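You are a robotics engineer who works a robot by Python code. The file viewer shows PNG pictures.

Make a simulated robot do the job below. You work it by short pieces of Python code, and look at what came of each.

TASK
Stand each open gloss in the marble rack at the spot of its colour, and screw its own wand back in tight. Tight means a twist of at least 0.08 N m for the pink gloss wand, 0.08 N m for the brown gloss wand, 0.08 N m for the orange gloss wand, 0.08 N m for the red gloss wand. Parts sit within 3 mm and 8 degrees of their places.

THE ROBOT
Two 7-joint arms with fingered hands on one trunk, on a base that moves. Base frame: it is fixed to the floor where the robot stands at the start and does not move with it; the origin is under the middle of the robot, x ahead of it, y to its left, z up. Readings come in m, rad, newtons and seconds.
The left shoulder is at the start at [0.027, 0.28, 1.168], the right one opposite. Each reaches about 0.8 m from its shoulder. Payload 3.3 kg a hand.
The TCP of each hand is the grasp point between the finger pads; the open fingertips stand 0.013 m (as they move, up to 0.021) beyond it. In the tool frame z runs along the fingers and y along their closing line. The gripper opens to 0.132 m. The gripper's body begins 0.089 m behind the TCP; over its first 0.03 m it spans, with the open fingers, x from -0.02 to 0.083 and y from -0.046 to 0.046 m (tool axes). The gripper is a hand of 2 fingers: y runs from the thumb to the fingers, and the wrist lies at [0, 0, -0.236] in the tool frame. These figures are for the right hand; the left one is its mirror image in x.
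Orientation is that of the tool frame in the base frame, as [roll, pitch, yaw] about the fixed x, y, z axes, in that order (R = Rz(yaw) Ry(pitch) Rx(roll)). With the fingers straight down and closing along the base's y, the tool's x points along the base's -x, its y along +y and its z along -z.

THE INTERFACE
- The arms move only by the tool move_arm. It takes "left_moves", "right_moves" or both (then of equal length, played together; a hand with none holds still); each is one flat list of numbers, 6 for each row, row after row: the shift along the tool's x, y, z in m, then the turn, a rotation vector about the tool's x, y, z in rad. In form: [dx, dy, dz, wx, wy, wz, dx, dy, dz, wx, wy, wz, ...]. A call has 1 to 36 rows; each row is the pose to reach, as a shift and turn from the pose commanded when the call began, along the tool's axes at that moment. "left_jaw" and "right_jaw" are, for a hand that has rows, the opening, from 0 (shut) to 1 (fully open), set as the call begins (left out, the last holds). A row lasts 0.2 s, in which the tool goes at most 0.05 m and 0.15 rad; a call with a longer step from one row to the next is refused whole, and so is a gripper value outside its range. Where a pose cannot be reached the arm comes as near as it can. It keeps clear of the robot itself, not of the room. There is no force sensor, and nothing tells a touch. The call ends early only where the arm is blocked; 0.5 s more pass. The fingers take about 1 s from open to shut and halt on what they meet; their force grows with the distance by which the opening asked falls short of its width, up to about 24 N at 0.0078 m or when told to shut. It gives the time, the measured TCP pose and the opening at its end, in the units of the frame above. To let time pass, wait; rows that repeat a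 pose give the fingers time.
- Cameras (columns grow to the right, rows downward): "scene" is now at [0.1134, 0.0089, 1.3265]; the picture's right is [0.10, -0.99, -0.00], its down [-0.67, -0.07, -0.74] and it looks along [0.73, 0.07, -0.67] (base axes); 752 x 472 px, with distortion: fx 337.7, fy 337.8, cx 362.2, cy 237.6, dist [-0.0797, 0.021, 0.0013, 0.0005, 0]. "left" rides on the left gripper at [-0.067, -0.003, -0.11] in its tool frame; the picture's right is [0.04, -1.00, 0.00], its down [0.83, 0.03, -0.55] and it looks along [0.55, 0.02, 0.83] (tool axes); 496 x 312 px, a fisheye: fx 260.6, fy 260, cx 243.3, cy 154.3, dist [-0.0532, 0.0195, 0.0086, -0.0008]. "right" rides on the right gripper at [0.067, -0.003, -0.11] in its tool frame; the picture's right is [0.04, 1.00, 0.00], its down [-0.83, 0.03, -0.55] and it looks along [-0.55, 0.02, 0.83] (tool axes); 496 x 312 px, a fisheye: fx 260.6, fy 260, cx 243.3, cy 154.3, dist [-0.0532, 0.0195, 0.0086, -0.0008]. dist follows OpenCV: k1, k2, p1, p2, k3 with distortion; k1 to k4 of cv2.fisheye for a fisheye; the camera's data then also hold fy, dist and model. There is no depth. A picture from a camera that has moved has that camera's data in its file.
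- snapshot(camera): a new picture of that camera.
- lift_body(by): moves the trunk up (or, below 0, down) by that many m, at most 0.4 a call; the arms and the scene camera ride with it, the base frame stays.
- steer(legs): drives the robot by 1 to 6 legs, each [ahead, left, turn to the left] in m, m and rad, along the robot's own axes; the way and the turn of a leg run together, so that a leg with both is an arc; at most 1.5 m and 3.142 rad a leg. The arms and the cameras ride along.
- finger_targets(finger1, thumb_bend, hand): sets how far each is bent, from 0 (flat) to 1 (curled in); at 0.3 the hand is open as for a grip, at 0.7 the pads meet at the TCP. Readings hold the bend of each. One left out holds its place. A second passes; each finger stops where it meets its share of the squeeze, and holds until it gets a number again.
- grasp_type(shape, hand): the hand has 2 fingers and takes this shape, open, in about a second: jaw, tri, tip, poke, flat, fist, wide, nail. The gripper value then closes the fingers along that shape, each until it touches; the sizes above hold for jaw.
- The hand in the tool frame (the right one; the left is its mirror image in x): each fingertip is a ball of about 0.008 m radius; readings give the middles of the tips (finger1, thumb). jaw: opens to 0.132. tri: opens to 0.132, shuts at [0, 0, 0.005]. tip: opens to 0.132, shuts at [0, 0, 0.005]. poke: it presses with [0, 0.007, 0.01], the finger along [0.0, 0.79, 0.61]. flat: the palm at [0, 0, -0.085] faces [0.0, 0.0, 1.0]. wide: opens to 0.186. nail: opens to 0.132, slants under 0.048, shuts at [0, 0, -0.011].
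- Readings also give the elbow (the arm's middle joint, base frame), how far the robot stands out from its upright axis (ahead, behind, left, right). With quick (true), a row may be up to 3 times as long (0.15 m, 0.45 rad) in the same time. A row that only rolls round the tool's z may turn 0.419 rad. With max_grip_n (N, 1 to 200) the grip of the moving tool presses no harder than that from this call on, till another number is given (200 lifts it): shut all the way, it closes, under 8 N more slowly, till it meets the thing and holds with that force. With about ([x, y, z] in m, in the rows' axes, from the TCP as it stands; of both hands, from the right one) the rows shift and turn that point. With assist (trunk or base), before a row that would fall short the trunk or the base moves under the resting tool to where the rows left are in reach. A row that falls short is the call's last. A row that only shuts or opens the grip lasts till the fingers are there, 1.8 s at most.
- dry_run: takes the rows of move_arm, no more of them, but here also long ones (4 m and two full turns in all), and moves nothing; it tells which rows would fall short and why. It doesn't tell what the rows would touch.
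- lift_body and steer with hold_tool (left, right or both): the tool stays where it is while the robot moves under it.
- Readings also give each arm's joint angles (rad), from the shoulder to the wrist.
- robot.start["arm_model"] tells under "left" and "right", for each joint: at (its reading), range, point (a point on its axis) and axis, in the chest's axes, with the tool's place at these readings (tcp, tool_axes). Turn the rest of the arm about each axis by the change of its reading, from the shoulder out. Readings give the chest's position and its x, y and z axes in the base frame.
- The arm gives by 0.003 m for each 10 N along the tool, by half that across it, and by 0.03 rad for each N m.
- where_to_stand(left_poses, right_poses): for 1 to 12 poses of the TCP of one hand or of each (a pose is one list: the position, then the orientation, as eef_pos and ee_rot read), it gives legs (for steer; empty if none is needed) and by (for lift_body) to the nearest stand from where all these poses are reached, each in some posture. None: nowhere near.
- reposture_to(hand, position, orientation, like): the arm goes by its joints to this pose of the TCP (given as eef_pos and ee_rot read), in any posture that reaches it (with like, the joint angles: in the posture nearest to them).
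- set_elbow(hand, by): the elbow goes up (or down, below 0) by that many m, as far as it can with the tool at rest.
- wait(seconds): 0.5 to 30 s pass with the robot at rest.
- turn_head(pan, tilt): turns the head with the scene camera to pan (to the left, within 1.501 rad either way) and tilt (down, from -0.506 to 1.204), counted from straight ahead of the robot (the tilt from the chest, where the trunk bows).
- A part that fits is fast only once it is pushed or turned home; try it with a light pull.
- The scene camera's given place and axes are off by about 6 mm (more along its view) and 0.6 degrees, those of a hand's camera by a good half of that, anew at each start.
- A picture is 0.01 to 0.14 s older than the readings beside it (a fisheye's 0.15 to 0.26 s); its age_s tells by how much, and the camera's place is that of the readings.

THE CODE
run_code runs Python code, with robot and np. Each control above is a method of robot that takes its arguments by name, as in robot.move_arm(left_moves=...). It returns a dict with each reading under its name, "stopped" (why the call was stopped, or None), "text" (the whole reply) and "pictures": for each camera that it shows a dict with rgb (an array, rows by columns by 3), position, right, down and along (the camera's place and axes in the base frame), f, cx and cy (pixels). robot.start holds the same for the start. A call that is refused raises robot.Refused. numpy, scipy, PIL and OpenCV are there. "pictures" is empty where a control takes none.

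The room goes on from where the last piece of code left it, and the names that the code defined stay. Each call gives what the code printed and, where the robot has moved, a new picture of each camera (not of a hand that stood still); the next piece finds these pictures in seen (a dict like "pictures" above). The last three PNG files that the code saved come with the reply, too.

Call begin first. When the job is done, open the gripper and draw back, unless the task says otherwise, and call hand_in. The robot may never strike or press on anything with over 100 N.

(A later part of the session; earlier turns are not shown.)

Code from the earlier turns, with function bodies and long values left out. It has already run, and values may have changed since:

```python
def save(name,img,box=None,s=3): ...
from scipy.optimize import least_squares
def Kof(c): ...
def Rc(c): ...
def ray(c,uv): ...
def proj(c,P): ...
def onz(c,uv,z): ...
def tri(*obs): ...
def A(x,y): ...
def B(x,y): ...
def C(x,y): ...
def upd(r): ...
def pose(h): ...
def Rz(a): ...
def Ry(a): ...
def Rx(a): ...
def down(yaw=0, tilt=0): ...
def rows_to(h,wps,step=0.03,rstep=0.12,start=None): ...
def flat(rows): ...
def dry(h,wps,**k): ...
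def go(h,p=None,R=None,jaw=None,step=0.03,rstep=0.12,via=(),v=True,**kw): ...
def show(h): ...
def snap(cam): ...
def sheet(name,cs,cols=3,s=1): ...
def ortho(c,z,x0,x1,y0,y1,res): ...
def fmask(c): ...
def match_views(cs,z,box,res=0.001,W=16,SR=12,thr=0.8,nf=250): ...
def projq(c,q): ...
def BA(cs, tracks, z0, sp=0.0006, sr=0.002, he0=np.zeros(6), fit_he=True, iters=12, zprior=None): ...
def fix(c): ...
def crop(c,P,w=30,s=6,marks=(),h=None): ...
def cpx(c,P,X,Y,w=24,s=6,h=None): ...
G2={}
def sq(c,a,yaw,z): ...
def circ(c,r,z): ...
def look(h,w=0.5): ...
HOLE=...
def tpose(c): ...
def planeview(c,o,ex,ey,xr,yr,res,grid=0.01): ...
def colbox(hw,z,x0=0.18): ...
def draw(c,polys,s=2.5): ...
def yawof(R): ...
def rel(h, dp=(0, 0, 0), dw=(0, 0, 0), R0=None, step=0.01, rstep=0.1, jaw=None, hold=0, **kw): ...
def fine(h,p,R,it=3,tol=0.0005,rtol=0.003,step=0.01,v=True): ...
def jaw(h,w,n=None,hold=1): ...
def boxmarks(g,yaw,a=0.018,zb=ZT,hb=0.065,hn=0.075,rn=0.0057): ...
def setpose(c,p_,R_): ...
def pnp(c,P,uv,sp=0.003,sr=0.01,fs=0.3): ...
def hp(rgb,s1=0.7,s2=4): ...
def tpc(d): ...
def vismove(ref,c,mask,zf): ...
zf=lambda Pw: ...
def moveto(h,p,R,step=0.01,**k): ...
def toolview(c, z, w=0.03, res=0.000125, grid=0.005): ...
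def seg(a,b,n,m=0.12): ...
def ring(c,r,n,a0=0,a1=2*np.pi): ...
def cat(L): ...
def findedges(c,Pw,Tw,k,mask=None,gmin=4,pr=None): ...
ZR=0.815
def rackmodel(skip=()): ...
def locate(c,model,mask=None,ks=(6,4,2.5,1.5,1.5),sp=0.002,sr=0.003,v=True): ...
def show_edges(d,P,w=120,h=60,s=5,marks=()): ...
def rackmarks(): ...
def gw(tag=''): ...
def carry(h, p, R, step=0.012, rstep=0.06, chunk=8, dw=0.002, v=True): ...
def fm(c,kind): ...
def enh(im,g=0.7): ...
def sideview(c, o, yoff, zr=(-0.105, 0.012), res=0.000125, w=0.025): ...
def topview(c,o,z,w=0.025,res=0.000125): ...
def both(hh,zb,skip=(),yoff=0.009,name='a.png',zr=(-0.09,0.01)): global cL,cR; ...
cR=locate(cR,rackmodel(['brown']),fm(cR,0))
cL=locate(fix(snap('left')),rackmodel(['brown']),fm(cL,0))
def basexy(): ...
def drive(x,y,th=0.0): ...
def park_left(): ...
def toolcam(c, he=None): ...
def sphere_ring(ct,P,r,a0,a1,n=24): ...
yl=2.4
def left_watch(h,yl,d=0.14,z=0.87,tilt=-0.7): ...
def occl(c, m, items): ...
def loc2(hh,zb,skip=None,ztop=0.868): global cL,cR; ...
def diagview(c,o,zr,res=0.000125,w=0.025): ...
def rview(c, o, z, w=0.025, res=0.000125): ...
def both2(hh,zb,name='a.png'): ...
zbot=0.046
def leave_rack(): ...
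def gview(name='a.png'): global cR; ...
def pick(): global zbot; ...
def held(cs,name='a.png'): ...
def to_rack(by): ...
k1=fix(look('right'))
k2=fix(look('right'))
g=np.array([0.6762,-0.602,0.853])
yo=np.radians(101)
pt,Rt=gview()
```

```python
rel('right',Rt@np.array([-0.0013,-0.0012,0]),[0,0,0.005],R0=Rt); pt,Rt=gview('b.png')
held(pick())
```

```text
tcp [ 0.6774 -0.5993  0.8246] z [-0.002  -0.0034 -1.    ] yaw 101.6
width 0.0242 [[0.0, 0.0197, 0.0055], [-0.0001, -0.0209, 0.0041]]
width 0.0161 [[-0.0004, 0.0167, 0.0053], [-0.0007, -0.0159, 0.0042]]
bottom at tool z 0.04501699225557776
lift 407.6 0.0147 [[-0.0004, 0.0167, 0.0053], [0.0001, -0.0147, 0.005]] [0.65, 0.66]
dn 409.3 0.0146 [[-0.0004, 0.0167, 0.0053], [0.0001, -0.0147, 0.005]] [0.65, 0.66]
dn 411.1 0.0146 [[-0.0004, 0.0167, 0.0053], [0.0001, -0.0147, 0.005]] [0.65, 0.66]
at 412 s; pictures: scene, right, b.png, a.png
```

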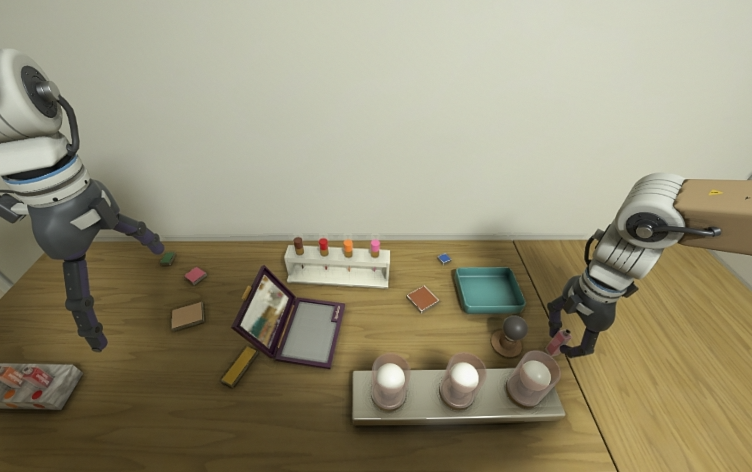

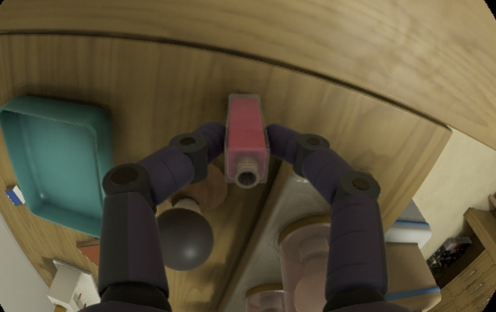

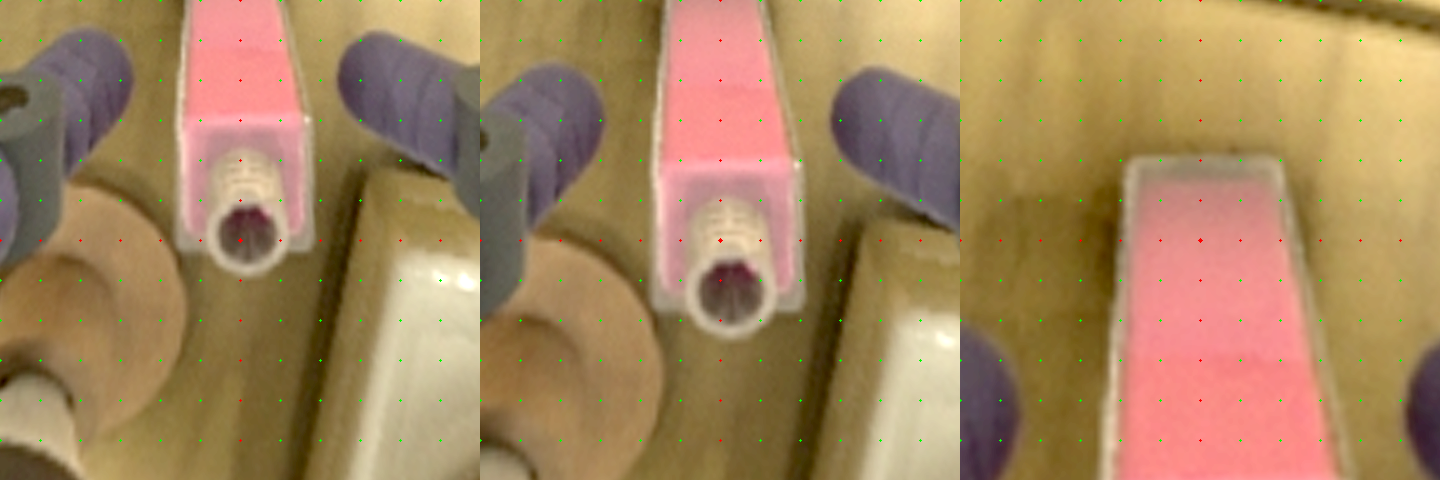

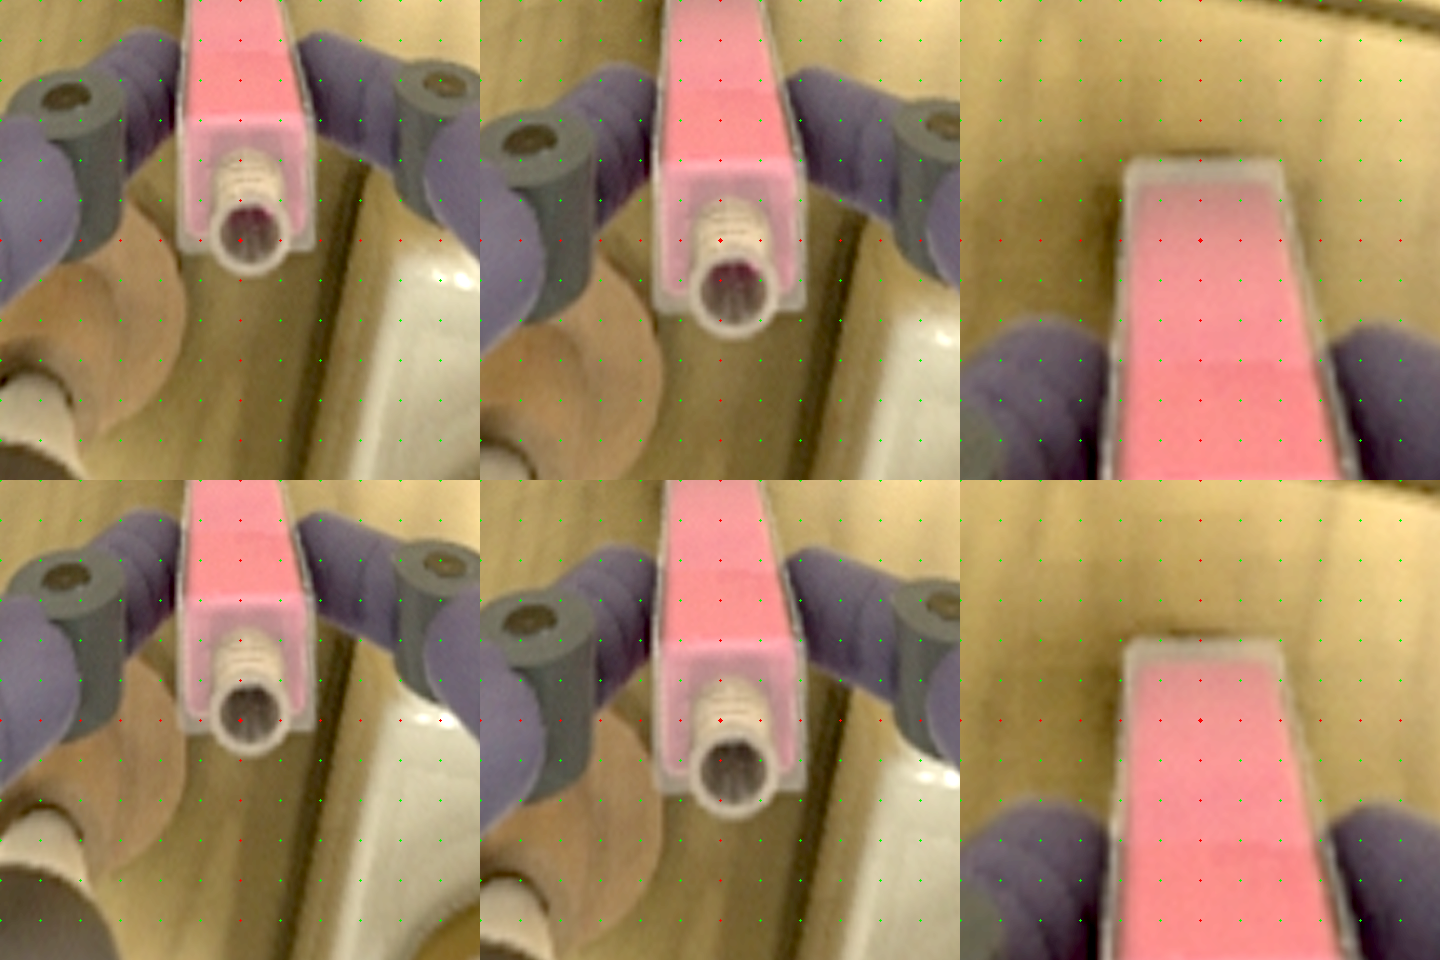

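```python
E=to_rack(0.68); held(E,'b.png')
h=HOLE['pink']
carry('right',[h[0],h[1]+0.001,0.94],down(np.pi/2))
left_watch(h,yl)
moveto('right',[h[0]+0.001,h[1]+0.001,ZR+zbot+0.015],down(np.pi/2),step=0.008)
pt,Rt=both2(h,ZR+0.015)
```

```text
right p [ 0.678  -0.599   0.9843] z [-0.0033 -0.0017 -1.    ] yaw 1.774 w 0.0146 q [2.098, 0.717, -2.154, 1.611, -1.325, 0.363, -0.948] t 414.9
right p [ 0.7313 -0.4351  0.9904] z [-0.0006 -0.002  -1.    ] yaw 1.579 w 0.0146 q [1.997, 0.202, -2.086, 1.251, -1.288, 0.508, -0.562] t 419.6
 419.6 0.0146 [[-0.0004, 0.0167, 0.0053], [0.0001, -0.0147, 0.005]] [0.65, 0.66]
base [0.1175, 0.1573, -0.005] [0.533, 0.301, 0.514, 0.389] w 0.0146
base [0.134, 0.6655, -0.015] [0.533, 0.302, 0.511, 0.391] w 0.0146
right p [0.5988 0.4775 0.9411] z [-0.0026 -0.     -1.    ] yaw 1.572 w 0.0146 q [1.885, 0.192, -2.077, 1.278, -1.222, 0.403, -0.499] t 427.8
left p [0.4983 0.5739 0.8702] z [ 0.476  -0.4363 -0.7636] yaw 2.400 w 0.1319 q [1.606, -0.197, -2.086, 1.768, -0.747, -0.728, 1.079] t 433.2
locate: n 62 med 0.2 corr [ 0.0136 -0.6689 -0.9569  0.1365  0.0825 -0.6198]
locate: n 156 med 0.24 corr [ 0.7466 -1.0895 -1.3457  0.9838  0.0581 -0.4848]
left picture right = [-0.6902 -0.7236  0.    ] | tcp-hole [ 1.8898  3.6967 59.3183] foot [ 2.0076  3.7484 14.3015] yaw 90.2 0.0146
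at 437 s; pictures: scene, right, left, b.png, a.png
```

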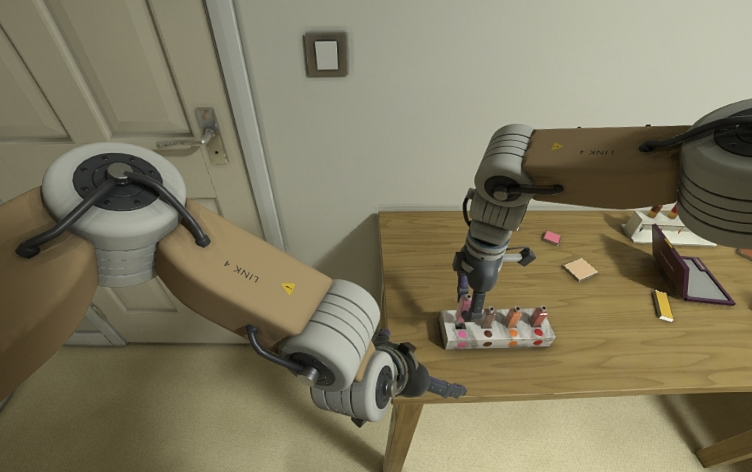

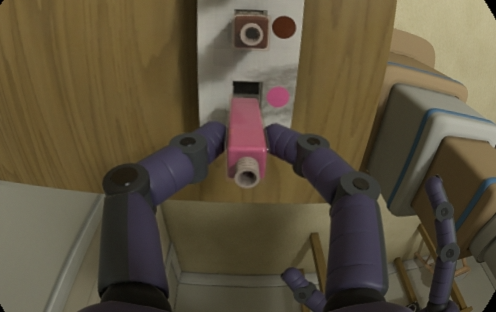

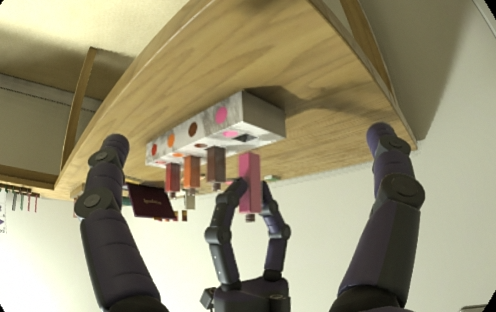

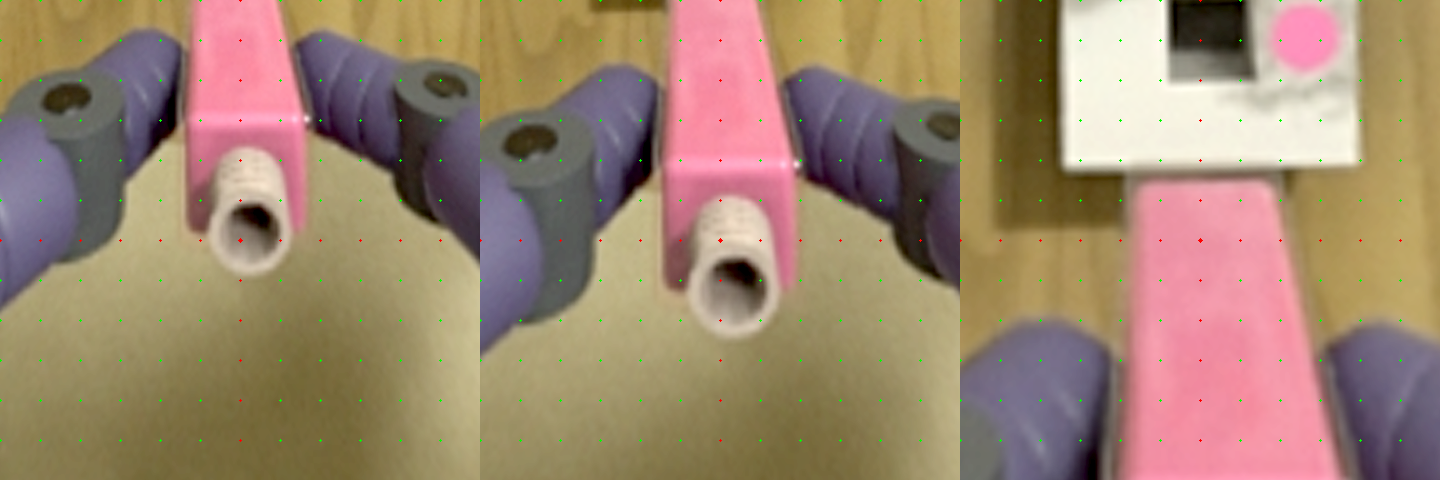

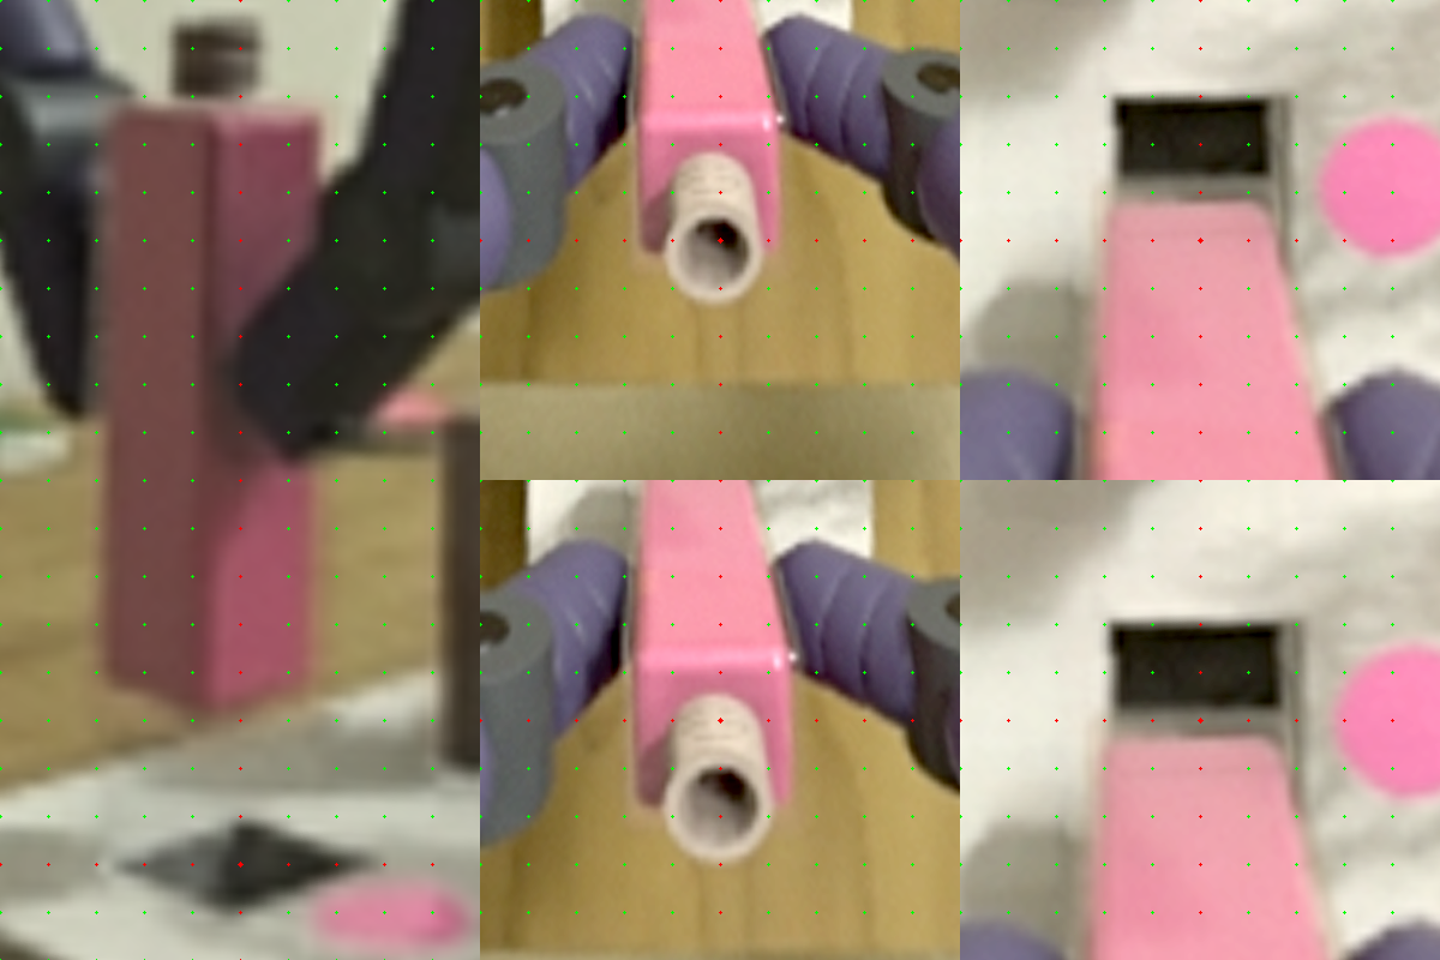

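```python
rel('right',[-0.001,-0.0027,-0.010],[0,0.009,0],Rt,step=0.003)
pt,Rt=both2(h,ZR+0.004)
```

```text
locate: n 52 med 0.21 corr [ 0.2425  0.0782 -0.8692 -0.2808 -0.0974 -0.1004]
locate: n 144 med 0.25 corr [ 0.8791 -1.4657 -1.6306  0.8714  0.1269 -1.6907]
left picture right = [-0.6897 -0.7241  0.    ] | tcp-hole [ 0.8759  0.51   48.6772] foot [0.5245 0.5883 3.6616] yaw 90.2 0.0146
at 439 s; pictures: scene, right, a.png
```

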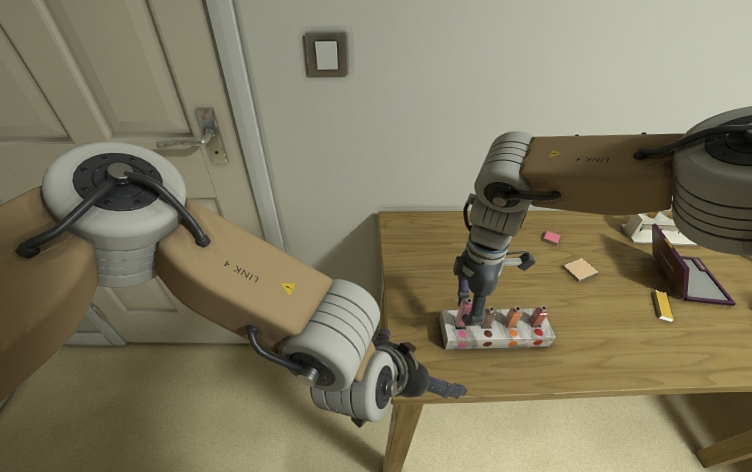

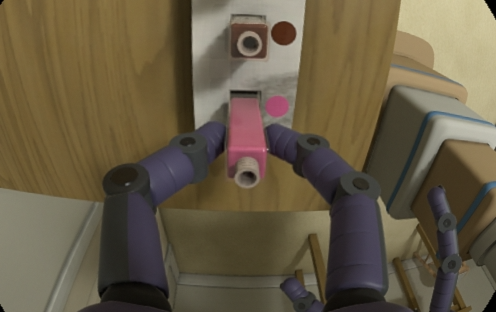

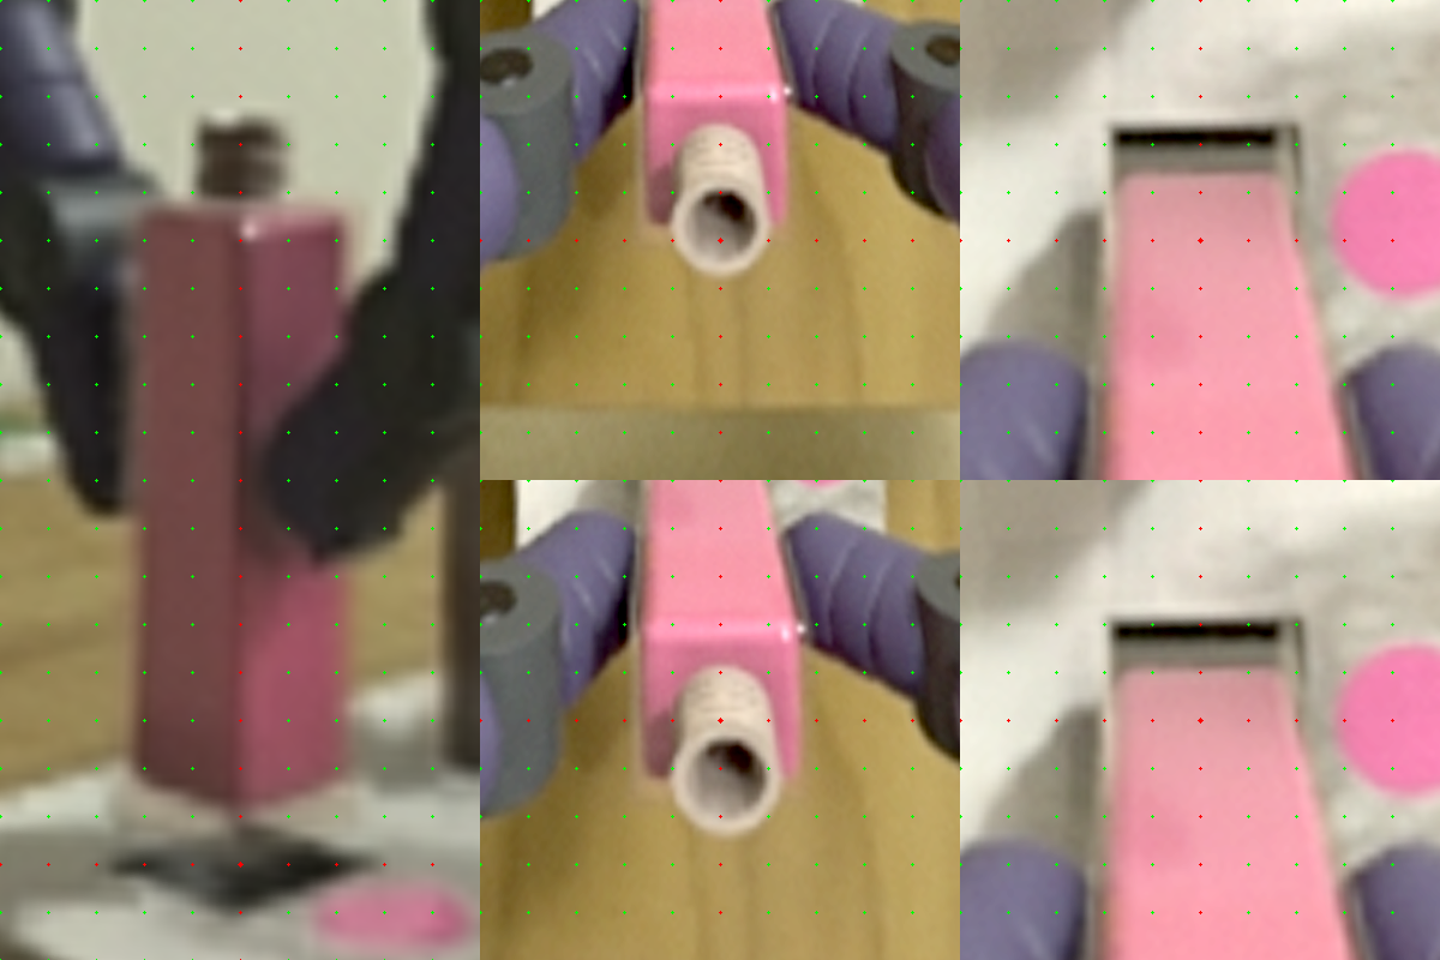

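```python
rel('right',[0,0.0002,-0.009],[0,0,0],Rt,step=0.002)
pt,Rt=both2(h,ZR-0.005)
```

```text
locate: n 49 med 0.21 corr [ 1.3092 -0.4036 -0.277   0.1922 -0.1113 -1.0876]
locate: n 128 med 0.25 corr [ 0.8145 -0.9649 -1.2303  1.3998 -0.3656 -0.891 ]
left picture right = [-0.6906 -0.7232  0.    ] | tcp-hole [ 0.6206  0.8363 40.1295] foot [ 0.337   0.9587 -4.8864] yaw 90.1 0.0146
at 441 s; pictures: scene, right, a.png
```

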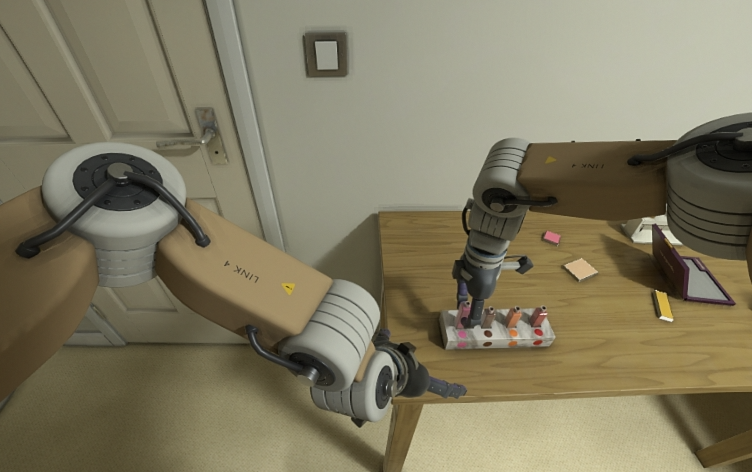

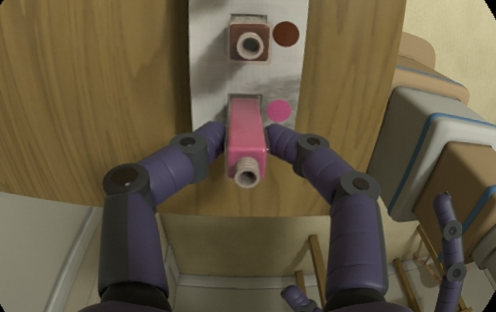

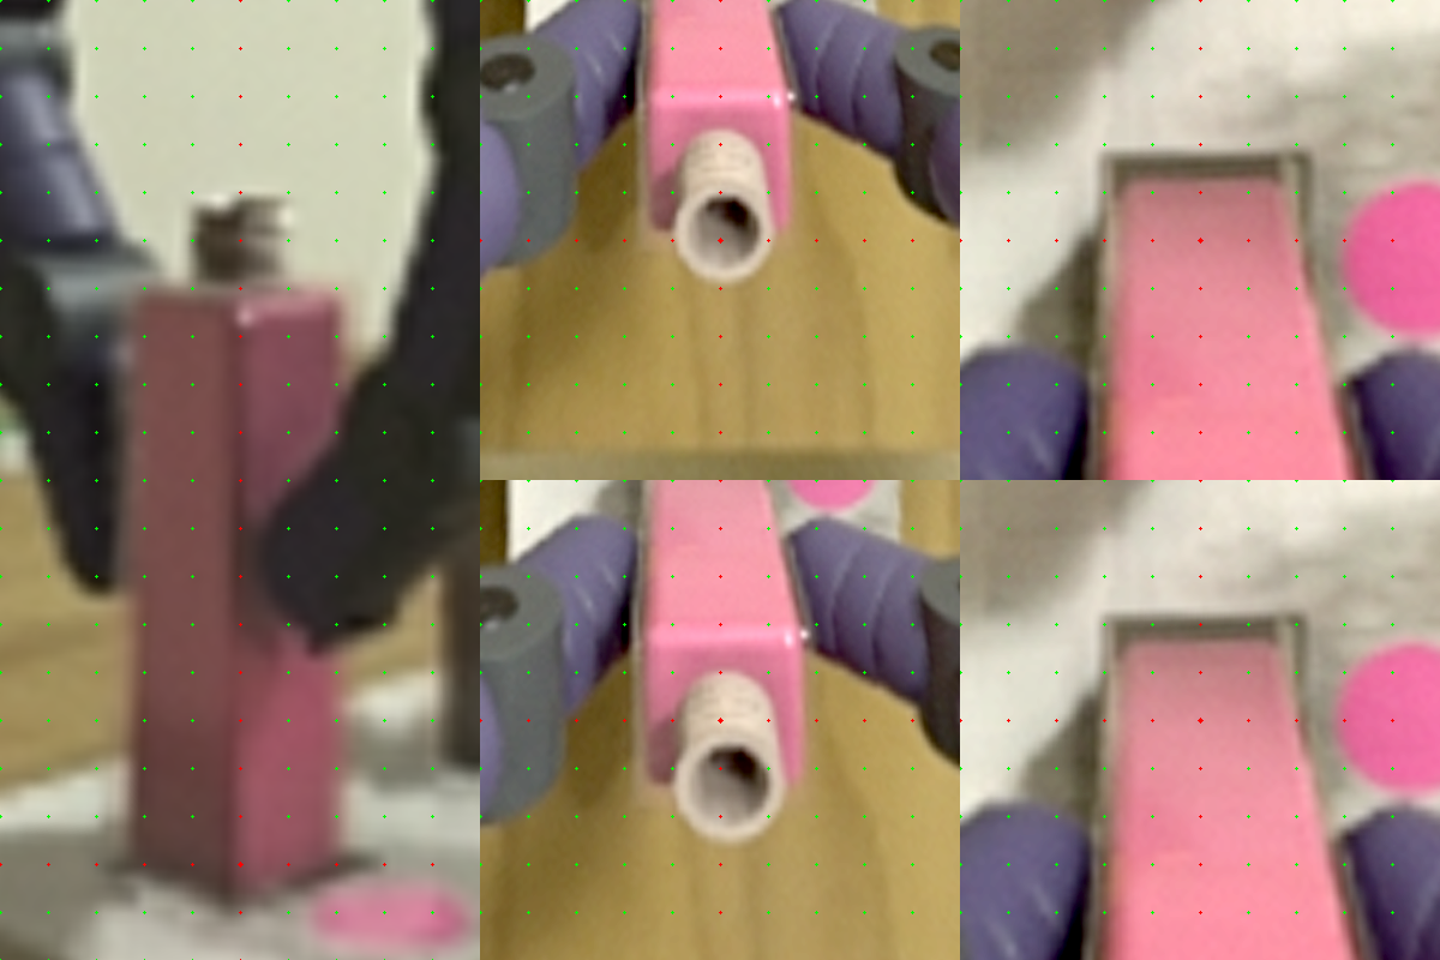

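```python
rel('right',[0.0002,-0.0003,-0.018],[0,0,0],Rt,step=0.003)
jaw('right',0.034); rel('right',[0,0,0.09],step=0.015); PLACED=['pink','brown','orange','red']
rel('right',[0,-0.04,0.0],step=0.015)
loc2(h,None)
save('a.png',np.vstack([np.hstack([diagview(cL,HOLE[n],(-0.07,0.0101),w=0.02)[0][:640,:320] for n in PLACED]),np.hstack([enh(rview(cR,HOLE[n],0.8655,w=0.02)[:320,:320]) for n in PLACED])]),None,1.1)
```

```text
width 0.0327 [[-0.0007, 0.0258, 0.0056], [-0.0006, -0.0257, 0.0047]]
locate: n 85 med 0.26 corr [ 1.0516 -0.1395 -1.0369 -0.2337 -0.5026  0.1014]
locate: n 129 med 0.28 corr [ 0.6025 -0.7683 -1.347   0.9906 -0.2066 -0.9458]
code48:4: RuntimeWarning: divide by zero encountered in divide
  lo,hi=np.percentile(im,[0.5,99.5]); return (np.clip((im-lo)/(hi-lo),0,1)**g*255).astype(np.uint8)
code48:4: RuntimeWarning: invalid value encountered in divide
  lo,hi=np.percentile(im,[0.5,99.5]); return (np.clip((im-lo)/(hi-lo),0,1)**g*255).astype(np.uint8)
code48:4: RuntimeWarning: invalid value encountered in cast
  lo,hi=np.percentile(im,[0.5,99.5]); return (np.clip((im-lo)/(hi-lo),0,1)**g*255).astype(np.uint8)
at 446 s; pictures: scene, right, a.png
```

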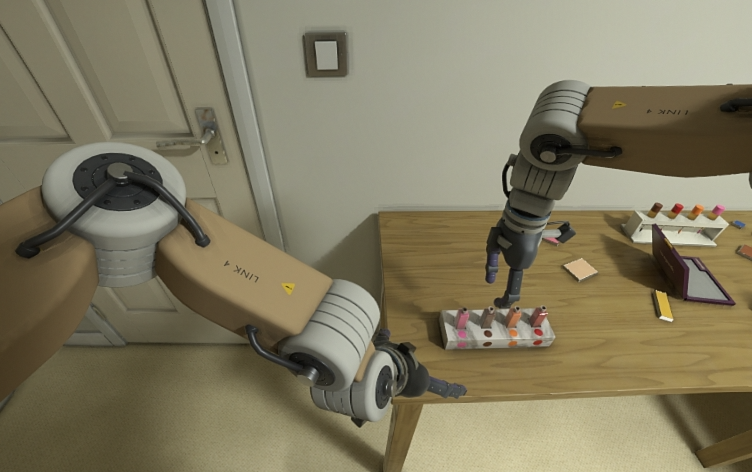

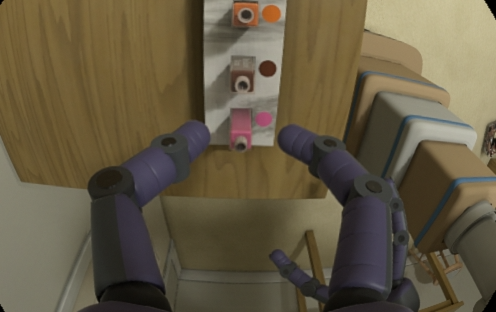

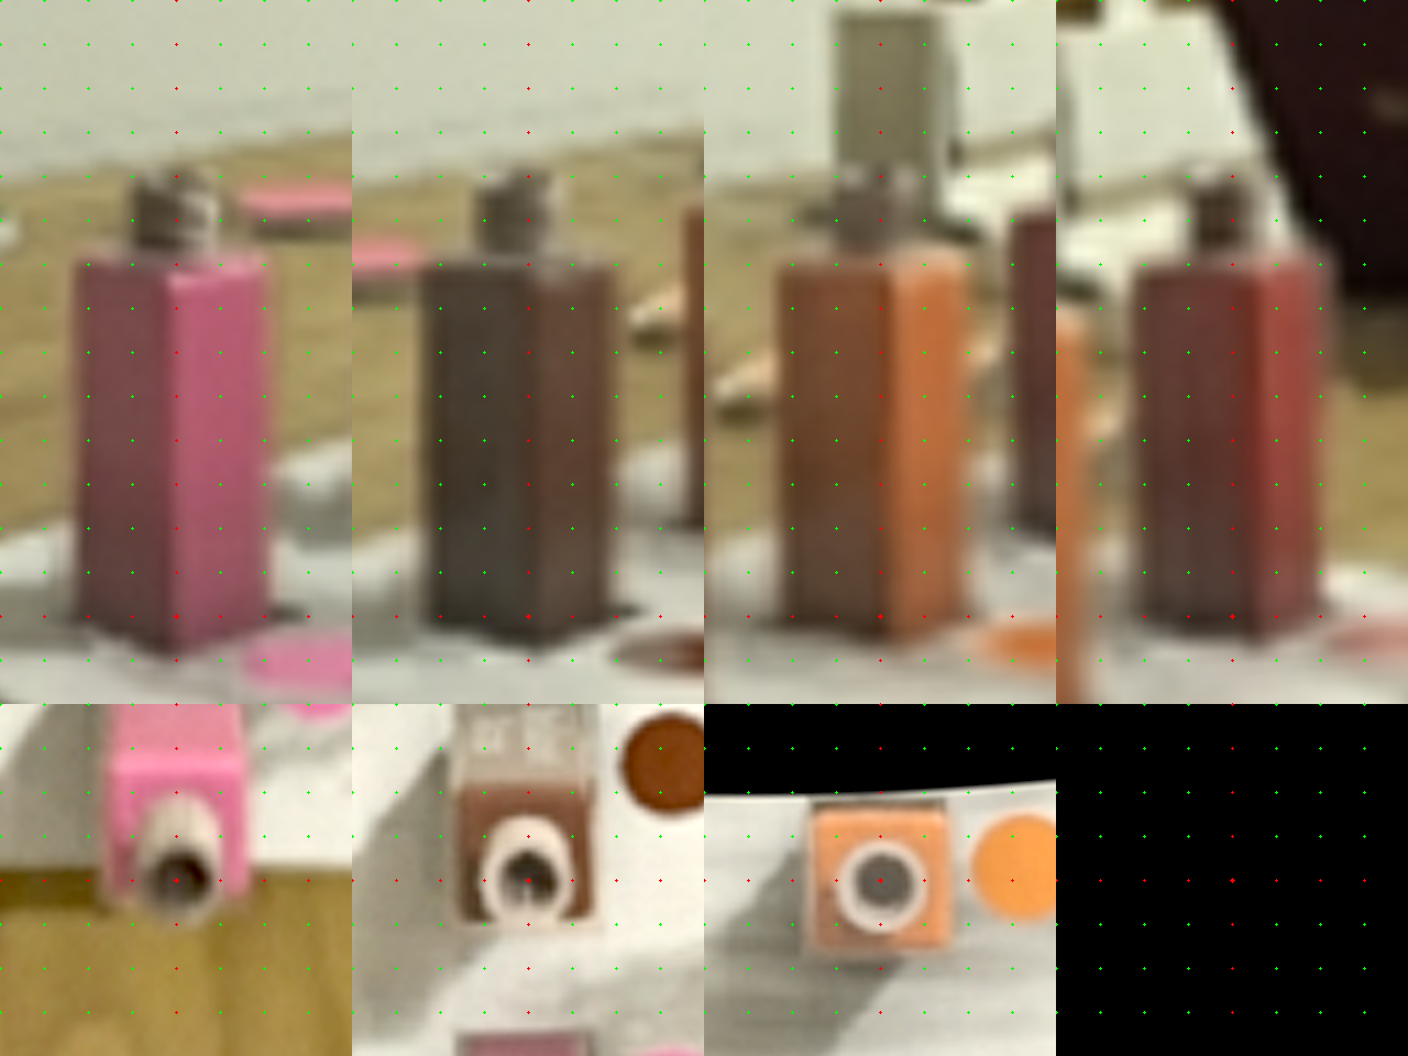

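```python
leave_rack()
drive(0.125,0.05); drive(0.27,0.0,0.45); 
W0={'brown':[0.8924,-0.0997,0.88],'red':[0.8847,-0.1542,0.882],'orange':[0.8815,-0.2074,0.882],'pink':[0.873,-0.2635,0.886]}
for n in W0: print(n,dry('right',[([W0[n][0],W0[n][1],0.98],down(1.5)),([W0[n][0],W0[n][1],0.865],down(1.5))]).split('\n')[0])
go('right',[0.80,-0.18,0.98],down(0.0)); w1=fix(look('right'))
```

```text
base [0.1254, 0.0665, -0.01] [0.519, 0.302, 0.519, 0.416] w 0.0328
base [0.2825, 0.0311, 0.456] [0.52, 0.293, 0.518, 0.417] w 0.0328
brown every row is in reach
red every row is in reach
orange every row is in reach
pink every row is in reach
right p [ 0.7996 -0.1812  0.9792] z [-0.003  -0.0016 -1.    ] yaw 0.003 w 0.0328 q [2.166, 0.969, -2.194, 1.782, -1.375, 0.278, 1.189] t 462.4
at 463 s; pictures: scene, right, left
```

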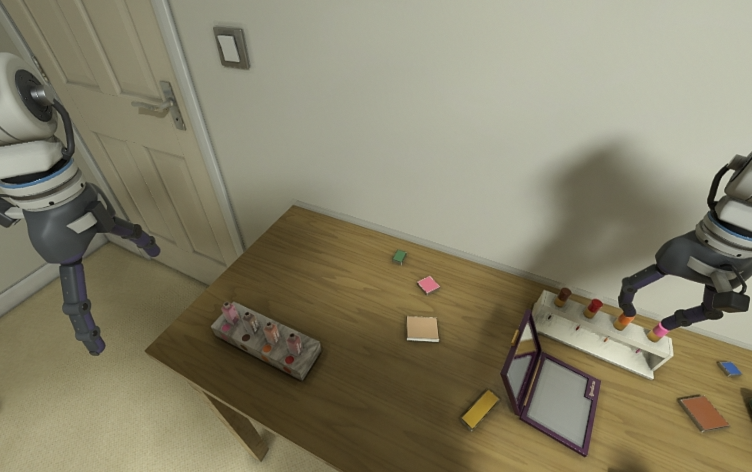

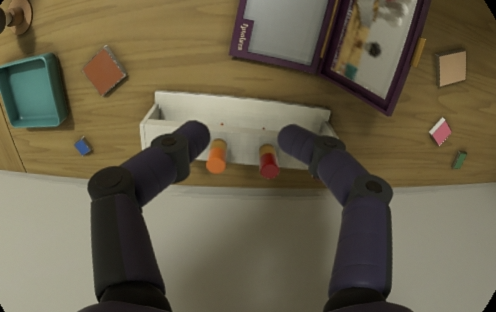

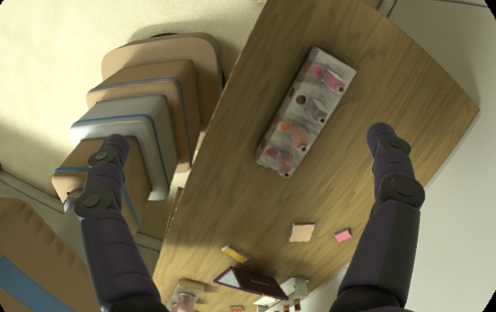

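```python
WV=[]
for a,b_,c in [([0.80,-0.19,0.95],0,0),([0.88,-0.18,0.95],0,0),([0.88,-0.20,0.95],1.5,0),([0.88,-0.12,0.95],1.5,0),([0.82,-0.2,0.95],0,0.45)]:
    go('right',a,down(b_,c),jaw=0.1/0.132,v=False); WV.append(fix(look('right')))
sheet('a.png',WV,3); save('b.png',crop(WV[4],np.array([0.88,-0.18,0.84]),130,5,h=70)[::-1,::-1].copy(),None,1)
```

```text
at 475 s; pictures: scene, right, a.png, b.png
```

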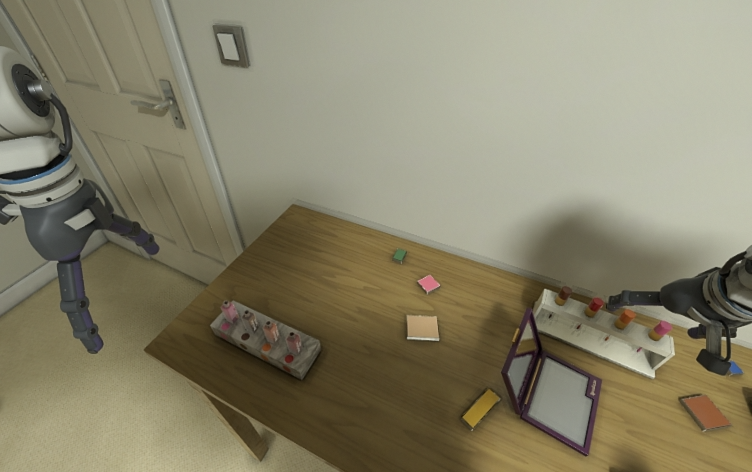

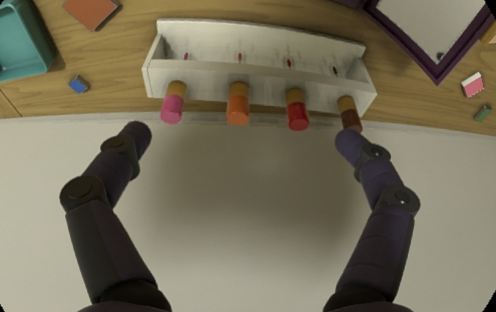

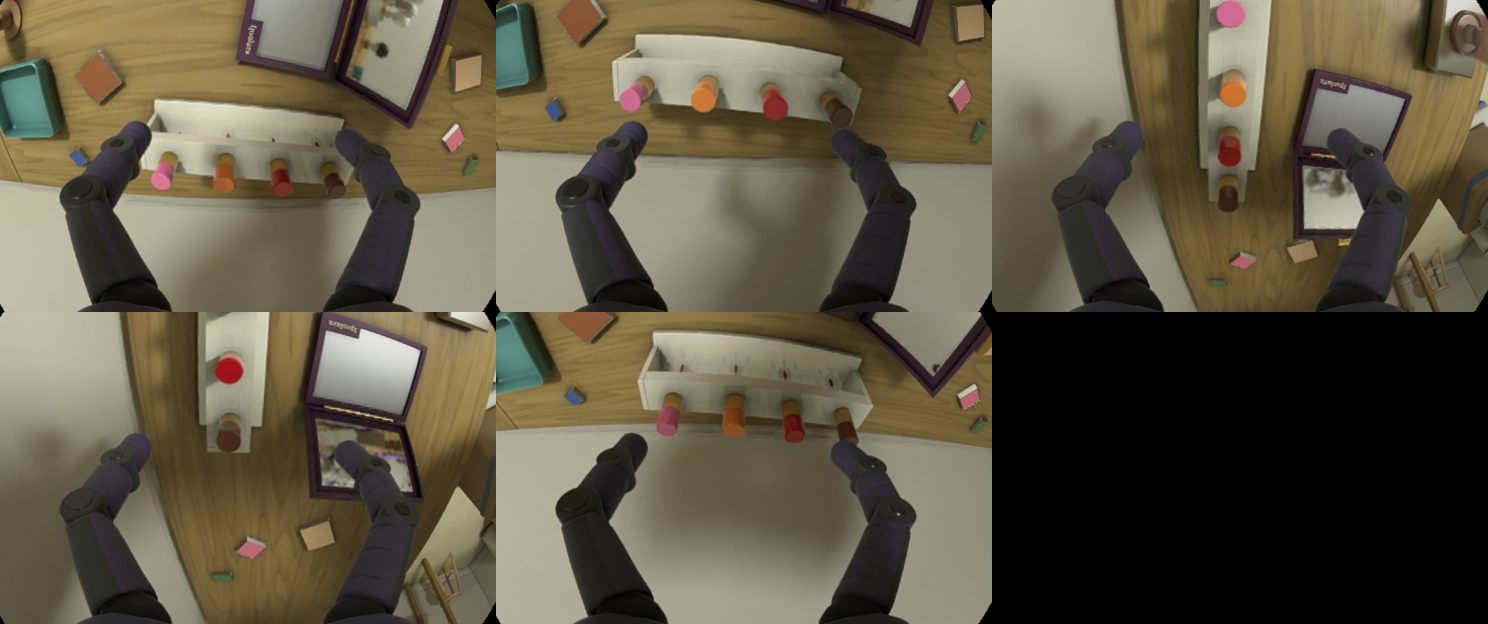

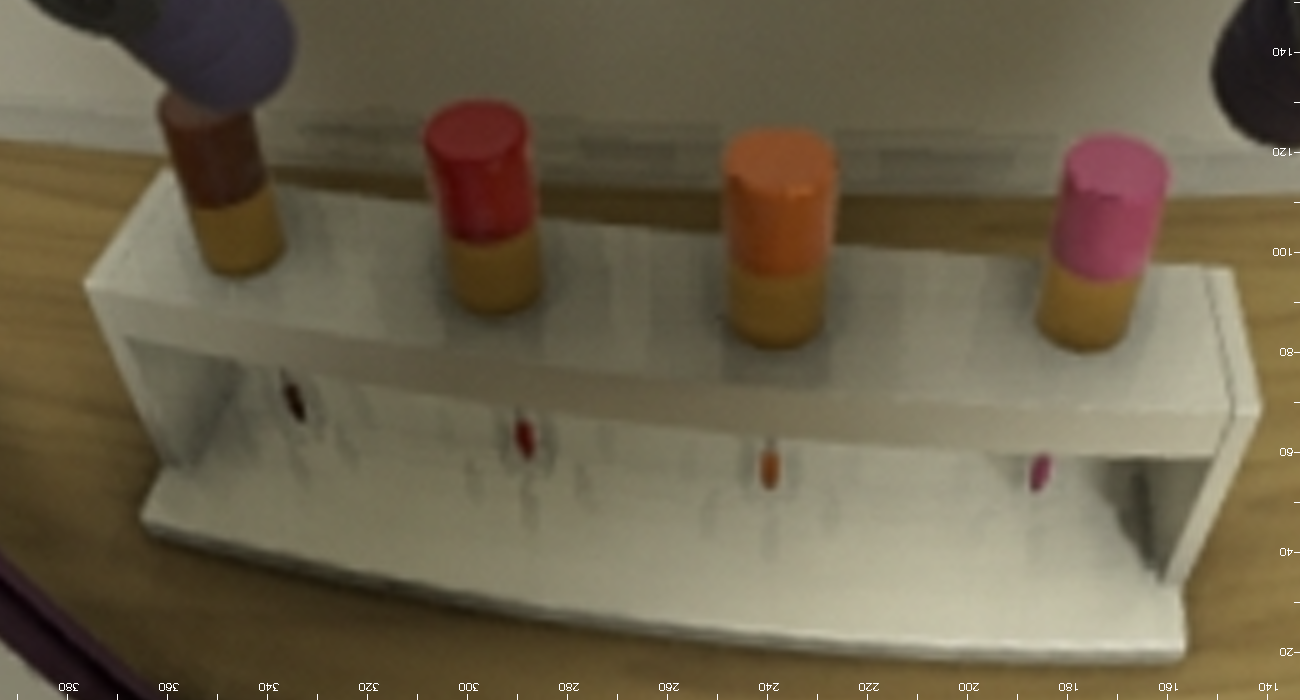

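```python
def cyl_edges(c,top,axd,r,Lc,parts='tsb',s0=0.05,s1=0.95):
    # top: centre of top face; axd: unit vector from top to bottom
    v=c['position']-top; e1=v-axd*(v@axd); D=np.linalg.norm(e1); e1/=D; e2=np.cross(axd,e1); L=[]
    a=np.arccos(min(r/D,0.99)) if D>r*1.2 else 0
    def arc(cen,a0,a1,n):
        t=np.linspace(a0,a1,n)[:,None]; return cen+r*(np.cos(t)*e1+np.sin(t)*e2),-np.sin(t)*e1+np.cos(t)*e2
    if 't' in parts: L.append(arc(top,a+0.1,2*np.pi-a-0.1,18))
    if a>0:
        if 's' in parts:
            for s in(1,-1):
                o=r*(np.cos(a)*e1+s*np.sin(a)*e2); L.append(seg(top+o+axd*Lc*s0,top+o+axd*Lc*s1,8,0))
        if 'b' in parts: L.append(arc(top+axd*Lc,-a+0.1,a-0.1,14))
    return cat(L)
def fit_cyl(cs,x0,free,masks=None,ks=(6,4,2,1.5),parts='tsb',sig=None,**kw):
    # x: top xyz, r, L, tilt x, tilt y
    x=np.array(x0,float); xi=x.copy(); free=list(free); sig=np.array([0.01]*3+[0.002,0.005,0.05,0.05]) if sig is None else np.array(sig)
    def ed(c,x):
        axd=np.array([x[5],x[6],-1.]);axd/=np.linalg.norm(axd); return cyl_edges(c,x[:3],axd,x[3],x[4],parts,**kw)
    for k in ks:
        ob=[findedges(c,*ed(c,x),k,None if masks is None else masks[i]) for i,c in enumerate(cs)]
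        def f(y):
            xx=x.copy();xx[free]=y; out=[]
            for c,(q,n,ok,b) in zip(cs,ob):
                P=ed(c,xx)[0]; out.append(((proj(c,P)-q)*n).sum(1)[ok] if len(P)==len(q) else np.zeros(ok.sum()))
            return np.concatenate(out+[(y-xi[free])/sig[free]*0.3])
        s=least_squares(f,x[free],x_scale=1e-3,loss='soft_l1',f_scale=0.15*k); x[free]=s.x
    return x,np.median(abs(s.fun)),ed
WAND={}; ims=[]
for n,uv in {'pink':[(162,181),(134,101),(238,13),None,(171,116)],'orange':[(224,185),(207,99),(242,94),None,(238,118)],'red':[(281,189),(280,107),(238,156),(229,59),(298,124)],'brown':[(335,191),(345,116),(236,203),(228,129),None]}.items():
    cs=[c for c,u in zip(WV,uv) if u]; P0,e=tri(*[(c,u) for c,u in zip(WV,uv) if u])
    x,med,ed=fit_cyl(cs,[*P0,0.008,0.032,0,0],range(5)); WAND[n]=x; print(n,P0,x,med)
    ims+=[crop(c,x[:3]-[0,0,0.015],28,6,[ed(c,x)[0][:18],ed(c,x)[0][18:26],ed(c,x)[0][26:34],ed(c,x)[0][34:]]) for c in cs[:4]]
sheet('a.png',ims,4)
for n,(a,b_) in {'orange':(770,490),'red':(527,458),'pink':(1037,491),'brown':(300,421)}.items():
    uv=cpx(WV[4],np.array([0.88,-0.18,0.84]),1299-a,699-b_,130,5,70); o,d=ray(WV[4],uv); w=WAND[n]; t=((w[:2]-o[:2])@d[:2])/(d[:2]@d[:2]); print(n,'tip',o+d*t)
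```

```text
pink [ 0.8823 -0.2616  0.8844] [ 0.8816 -0.2618  0.8861  0.0092  0.0369  0.      0.    ] 0.39909416247468077
Traceback (most recent call last):
  File "code84", line 33, in <module>
    ims+=[crop(c,x[:3]-[0,0,0.015],28,6,[ed(c,x)[0][:18],ed(c,x)[0][18:26],ed(c,x)[0][26:34],ed(c,x)[0][34:]]) for c in cs[:4]]
          ~~~~^^^^^^^^^^^^^^^^^^^^^^^^^^^^^^^^^^^^^^^^^^^^^^^^^^^^^^^^^^^^^^^^^^^^^^^^^^^^^^^^^^^^^^^^^^^^^^^^
  File "code11", line 23, in crop
    q=proj(c,m)
  File "code2", line 30, in proj
    return o if len(o)>1 else o[0]
                              ~^^^
IndexError: index 0 is out of bounds for axis 0 with size 0
at 475 s; pictures: none, as the robot has not moved
```

```python
def edm(P): return [q for q in (P[:18],P[18:26],P[26:34],P[34:]) if len(q)>1]
WAND={}; ims=[]
for n,uv in {'pink':[(162,181),(134,101),(238,13),None,(171,116)],'orange':[(224,185),(207,99),(242,94),None,(238,118)],'red':[(281,189),(280,107),(238,156),(229,59),(298,124)],'brown':[(335,191),(345,116),(236,203),(228,129),None]}.items():
    cs=[c for c,u in zip(WV,uv) if u]; P0,e=tri(*[(c,u) for c,u in zip(WV,uv) if u])
    x,med,ed=fit_cyl(cs,[*P0,0.009,0.036,0,0],range(5)); WAND[n]=x; print(n,P0,x,med)
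    ims+=[crop(c,x[:3]-[0,0,0.015],28,6,edm(ed(c,x)[0])) for c in cs[-4:]]
sheet('a.png',ims,4)
for n,(a,b_) in {'orange':(770,490),'red':(527,458),'pink':(1037,491),'brown':(300,421)}.items():
    uv=cpx(WV[4],np.array([0.88,-0.18,0.84]),1299-a,699-b_,130,5,70); o,d=ray(WV[4],uv); w=WAND[n]; t=((w[:2]-o[:2])@d[:2])/(d[:2]@d[:2]); print(n,'tip',o+d*t)
```

```text
pink [ 0.8823 -0.2616  0.8844] [ 0.8816 -0.2618  0.886   0.0092  0.0369  0.      0.    ] 0.40943459606289373
orange [ 0.8815 -0.204   0.8863] [ 0.8823 -0.2041  0.886   0.0091  0.0378  0.      0.    ] 0.3415417363845656
red [ 0.8864 -0.1514  0.8856] [ 0.8871 -0.1508  0.8858  0.009   0.0379  0.      0.    ] 0.31995577313232654
brown [ 0.8907 -0.0971  0.8843] [ 0.8907 -0.0963  0.8861  0.009   0.0384  0.      0.    ] 0.40210266866644406
orange tip [ 0.8823 -0.2039  0.7933]
red tip [ 0.8869 -0.1504  0.7938]
pink tip [ 0.8816 -0.2618  0.7941]
brown tip [ 0.8903 -0.0957  0.794 ]
at 475 s; pictures: a.png
```

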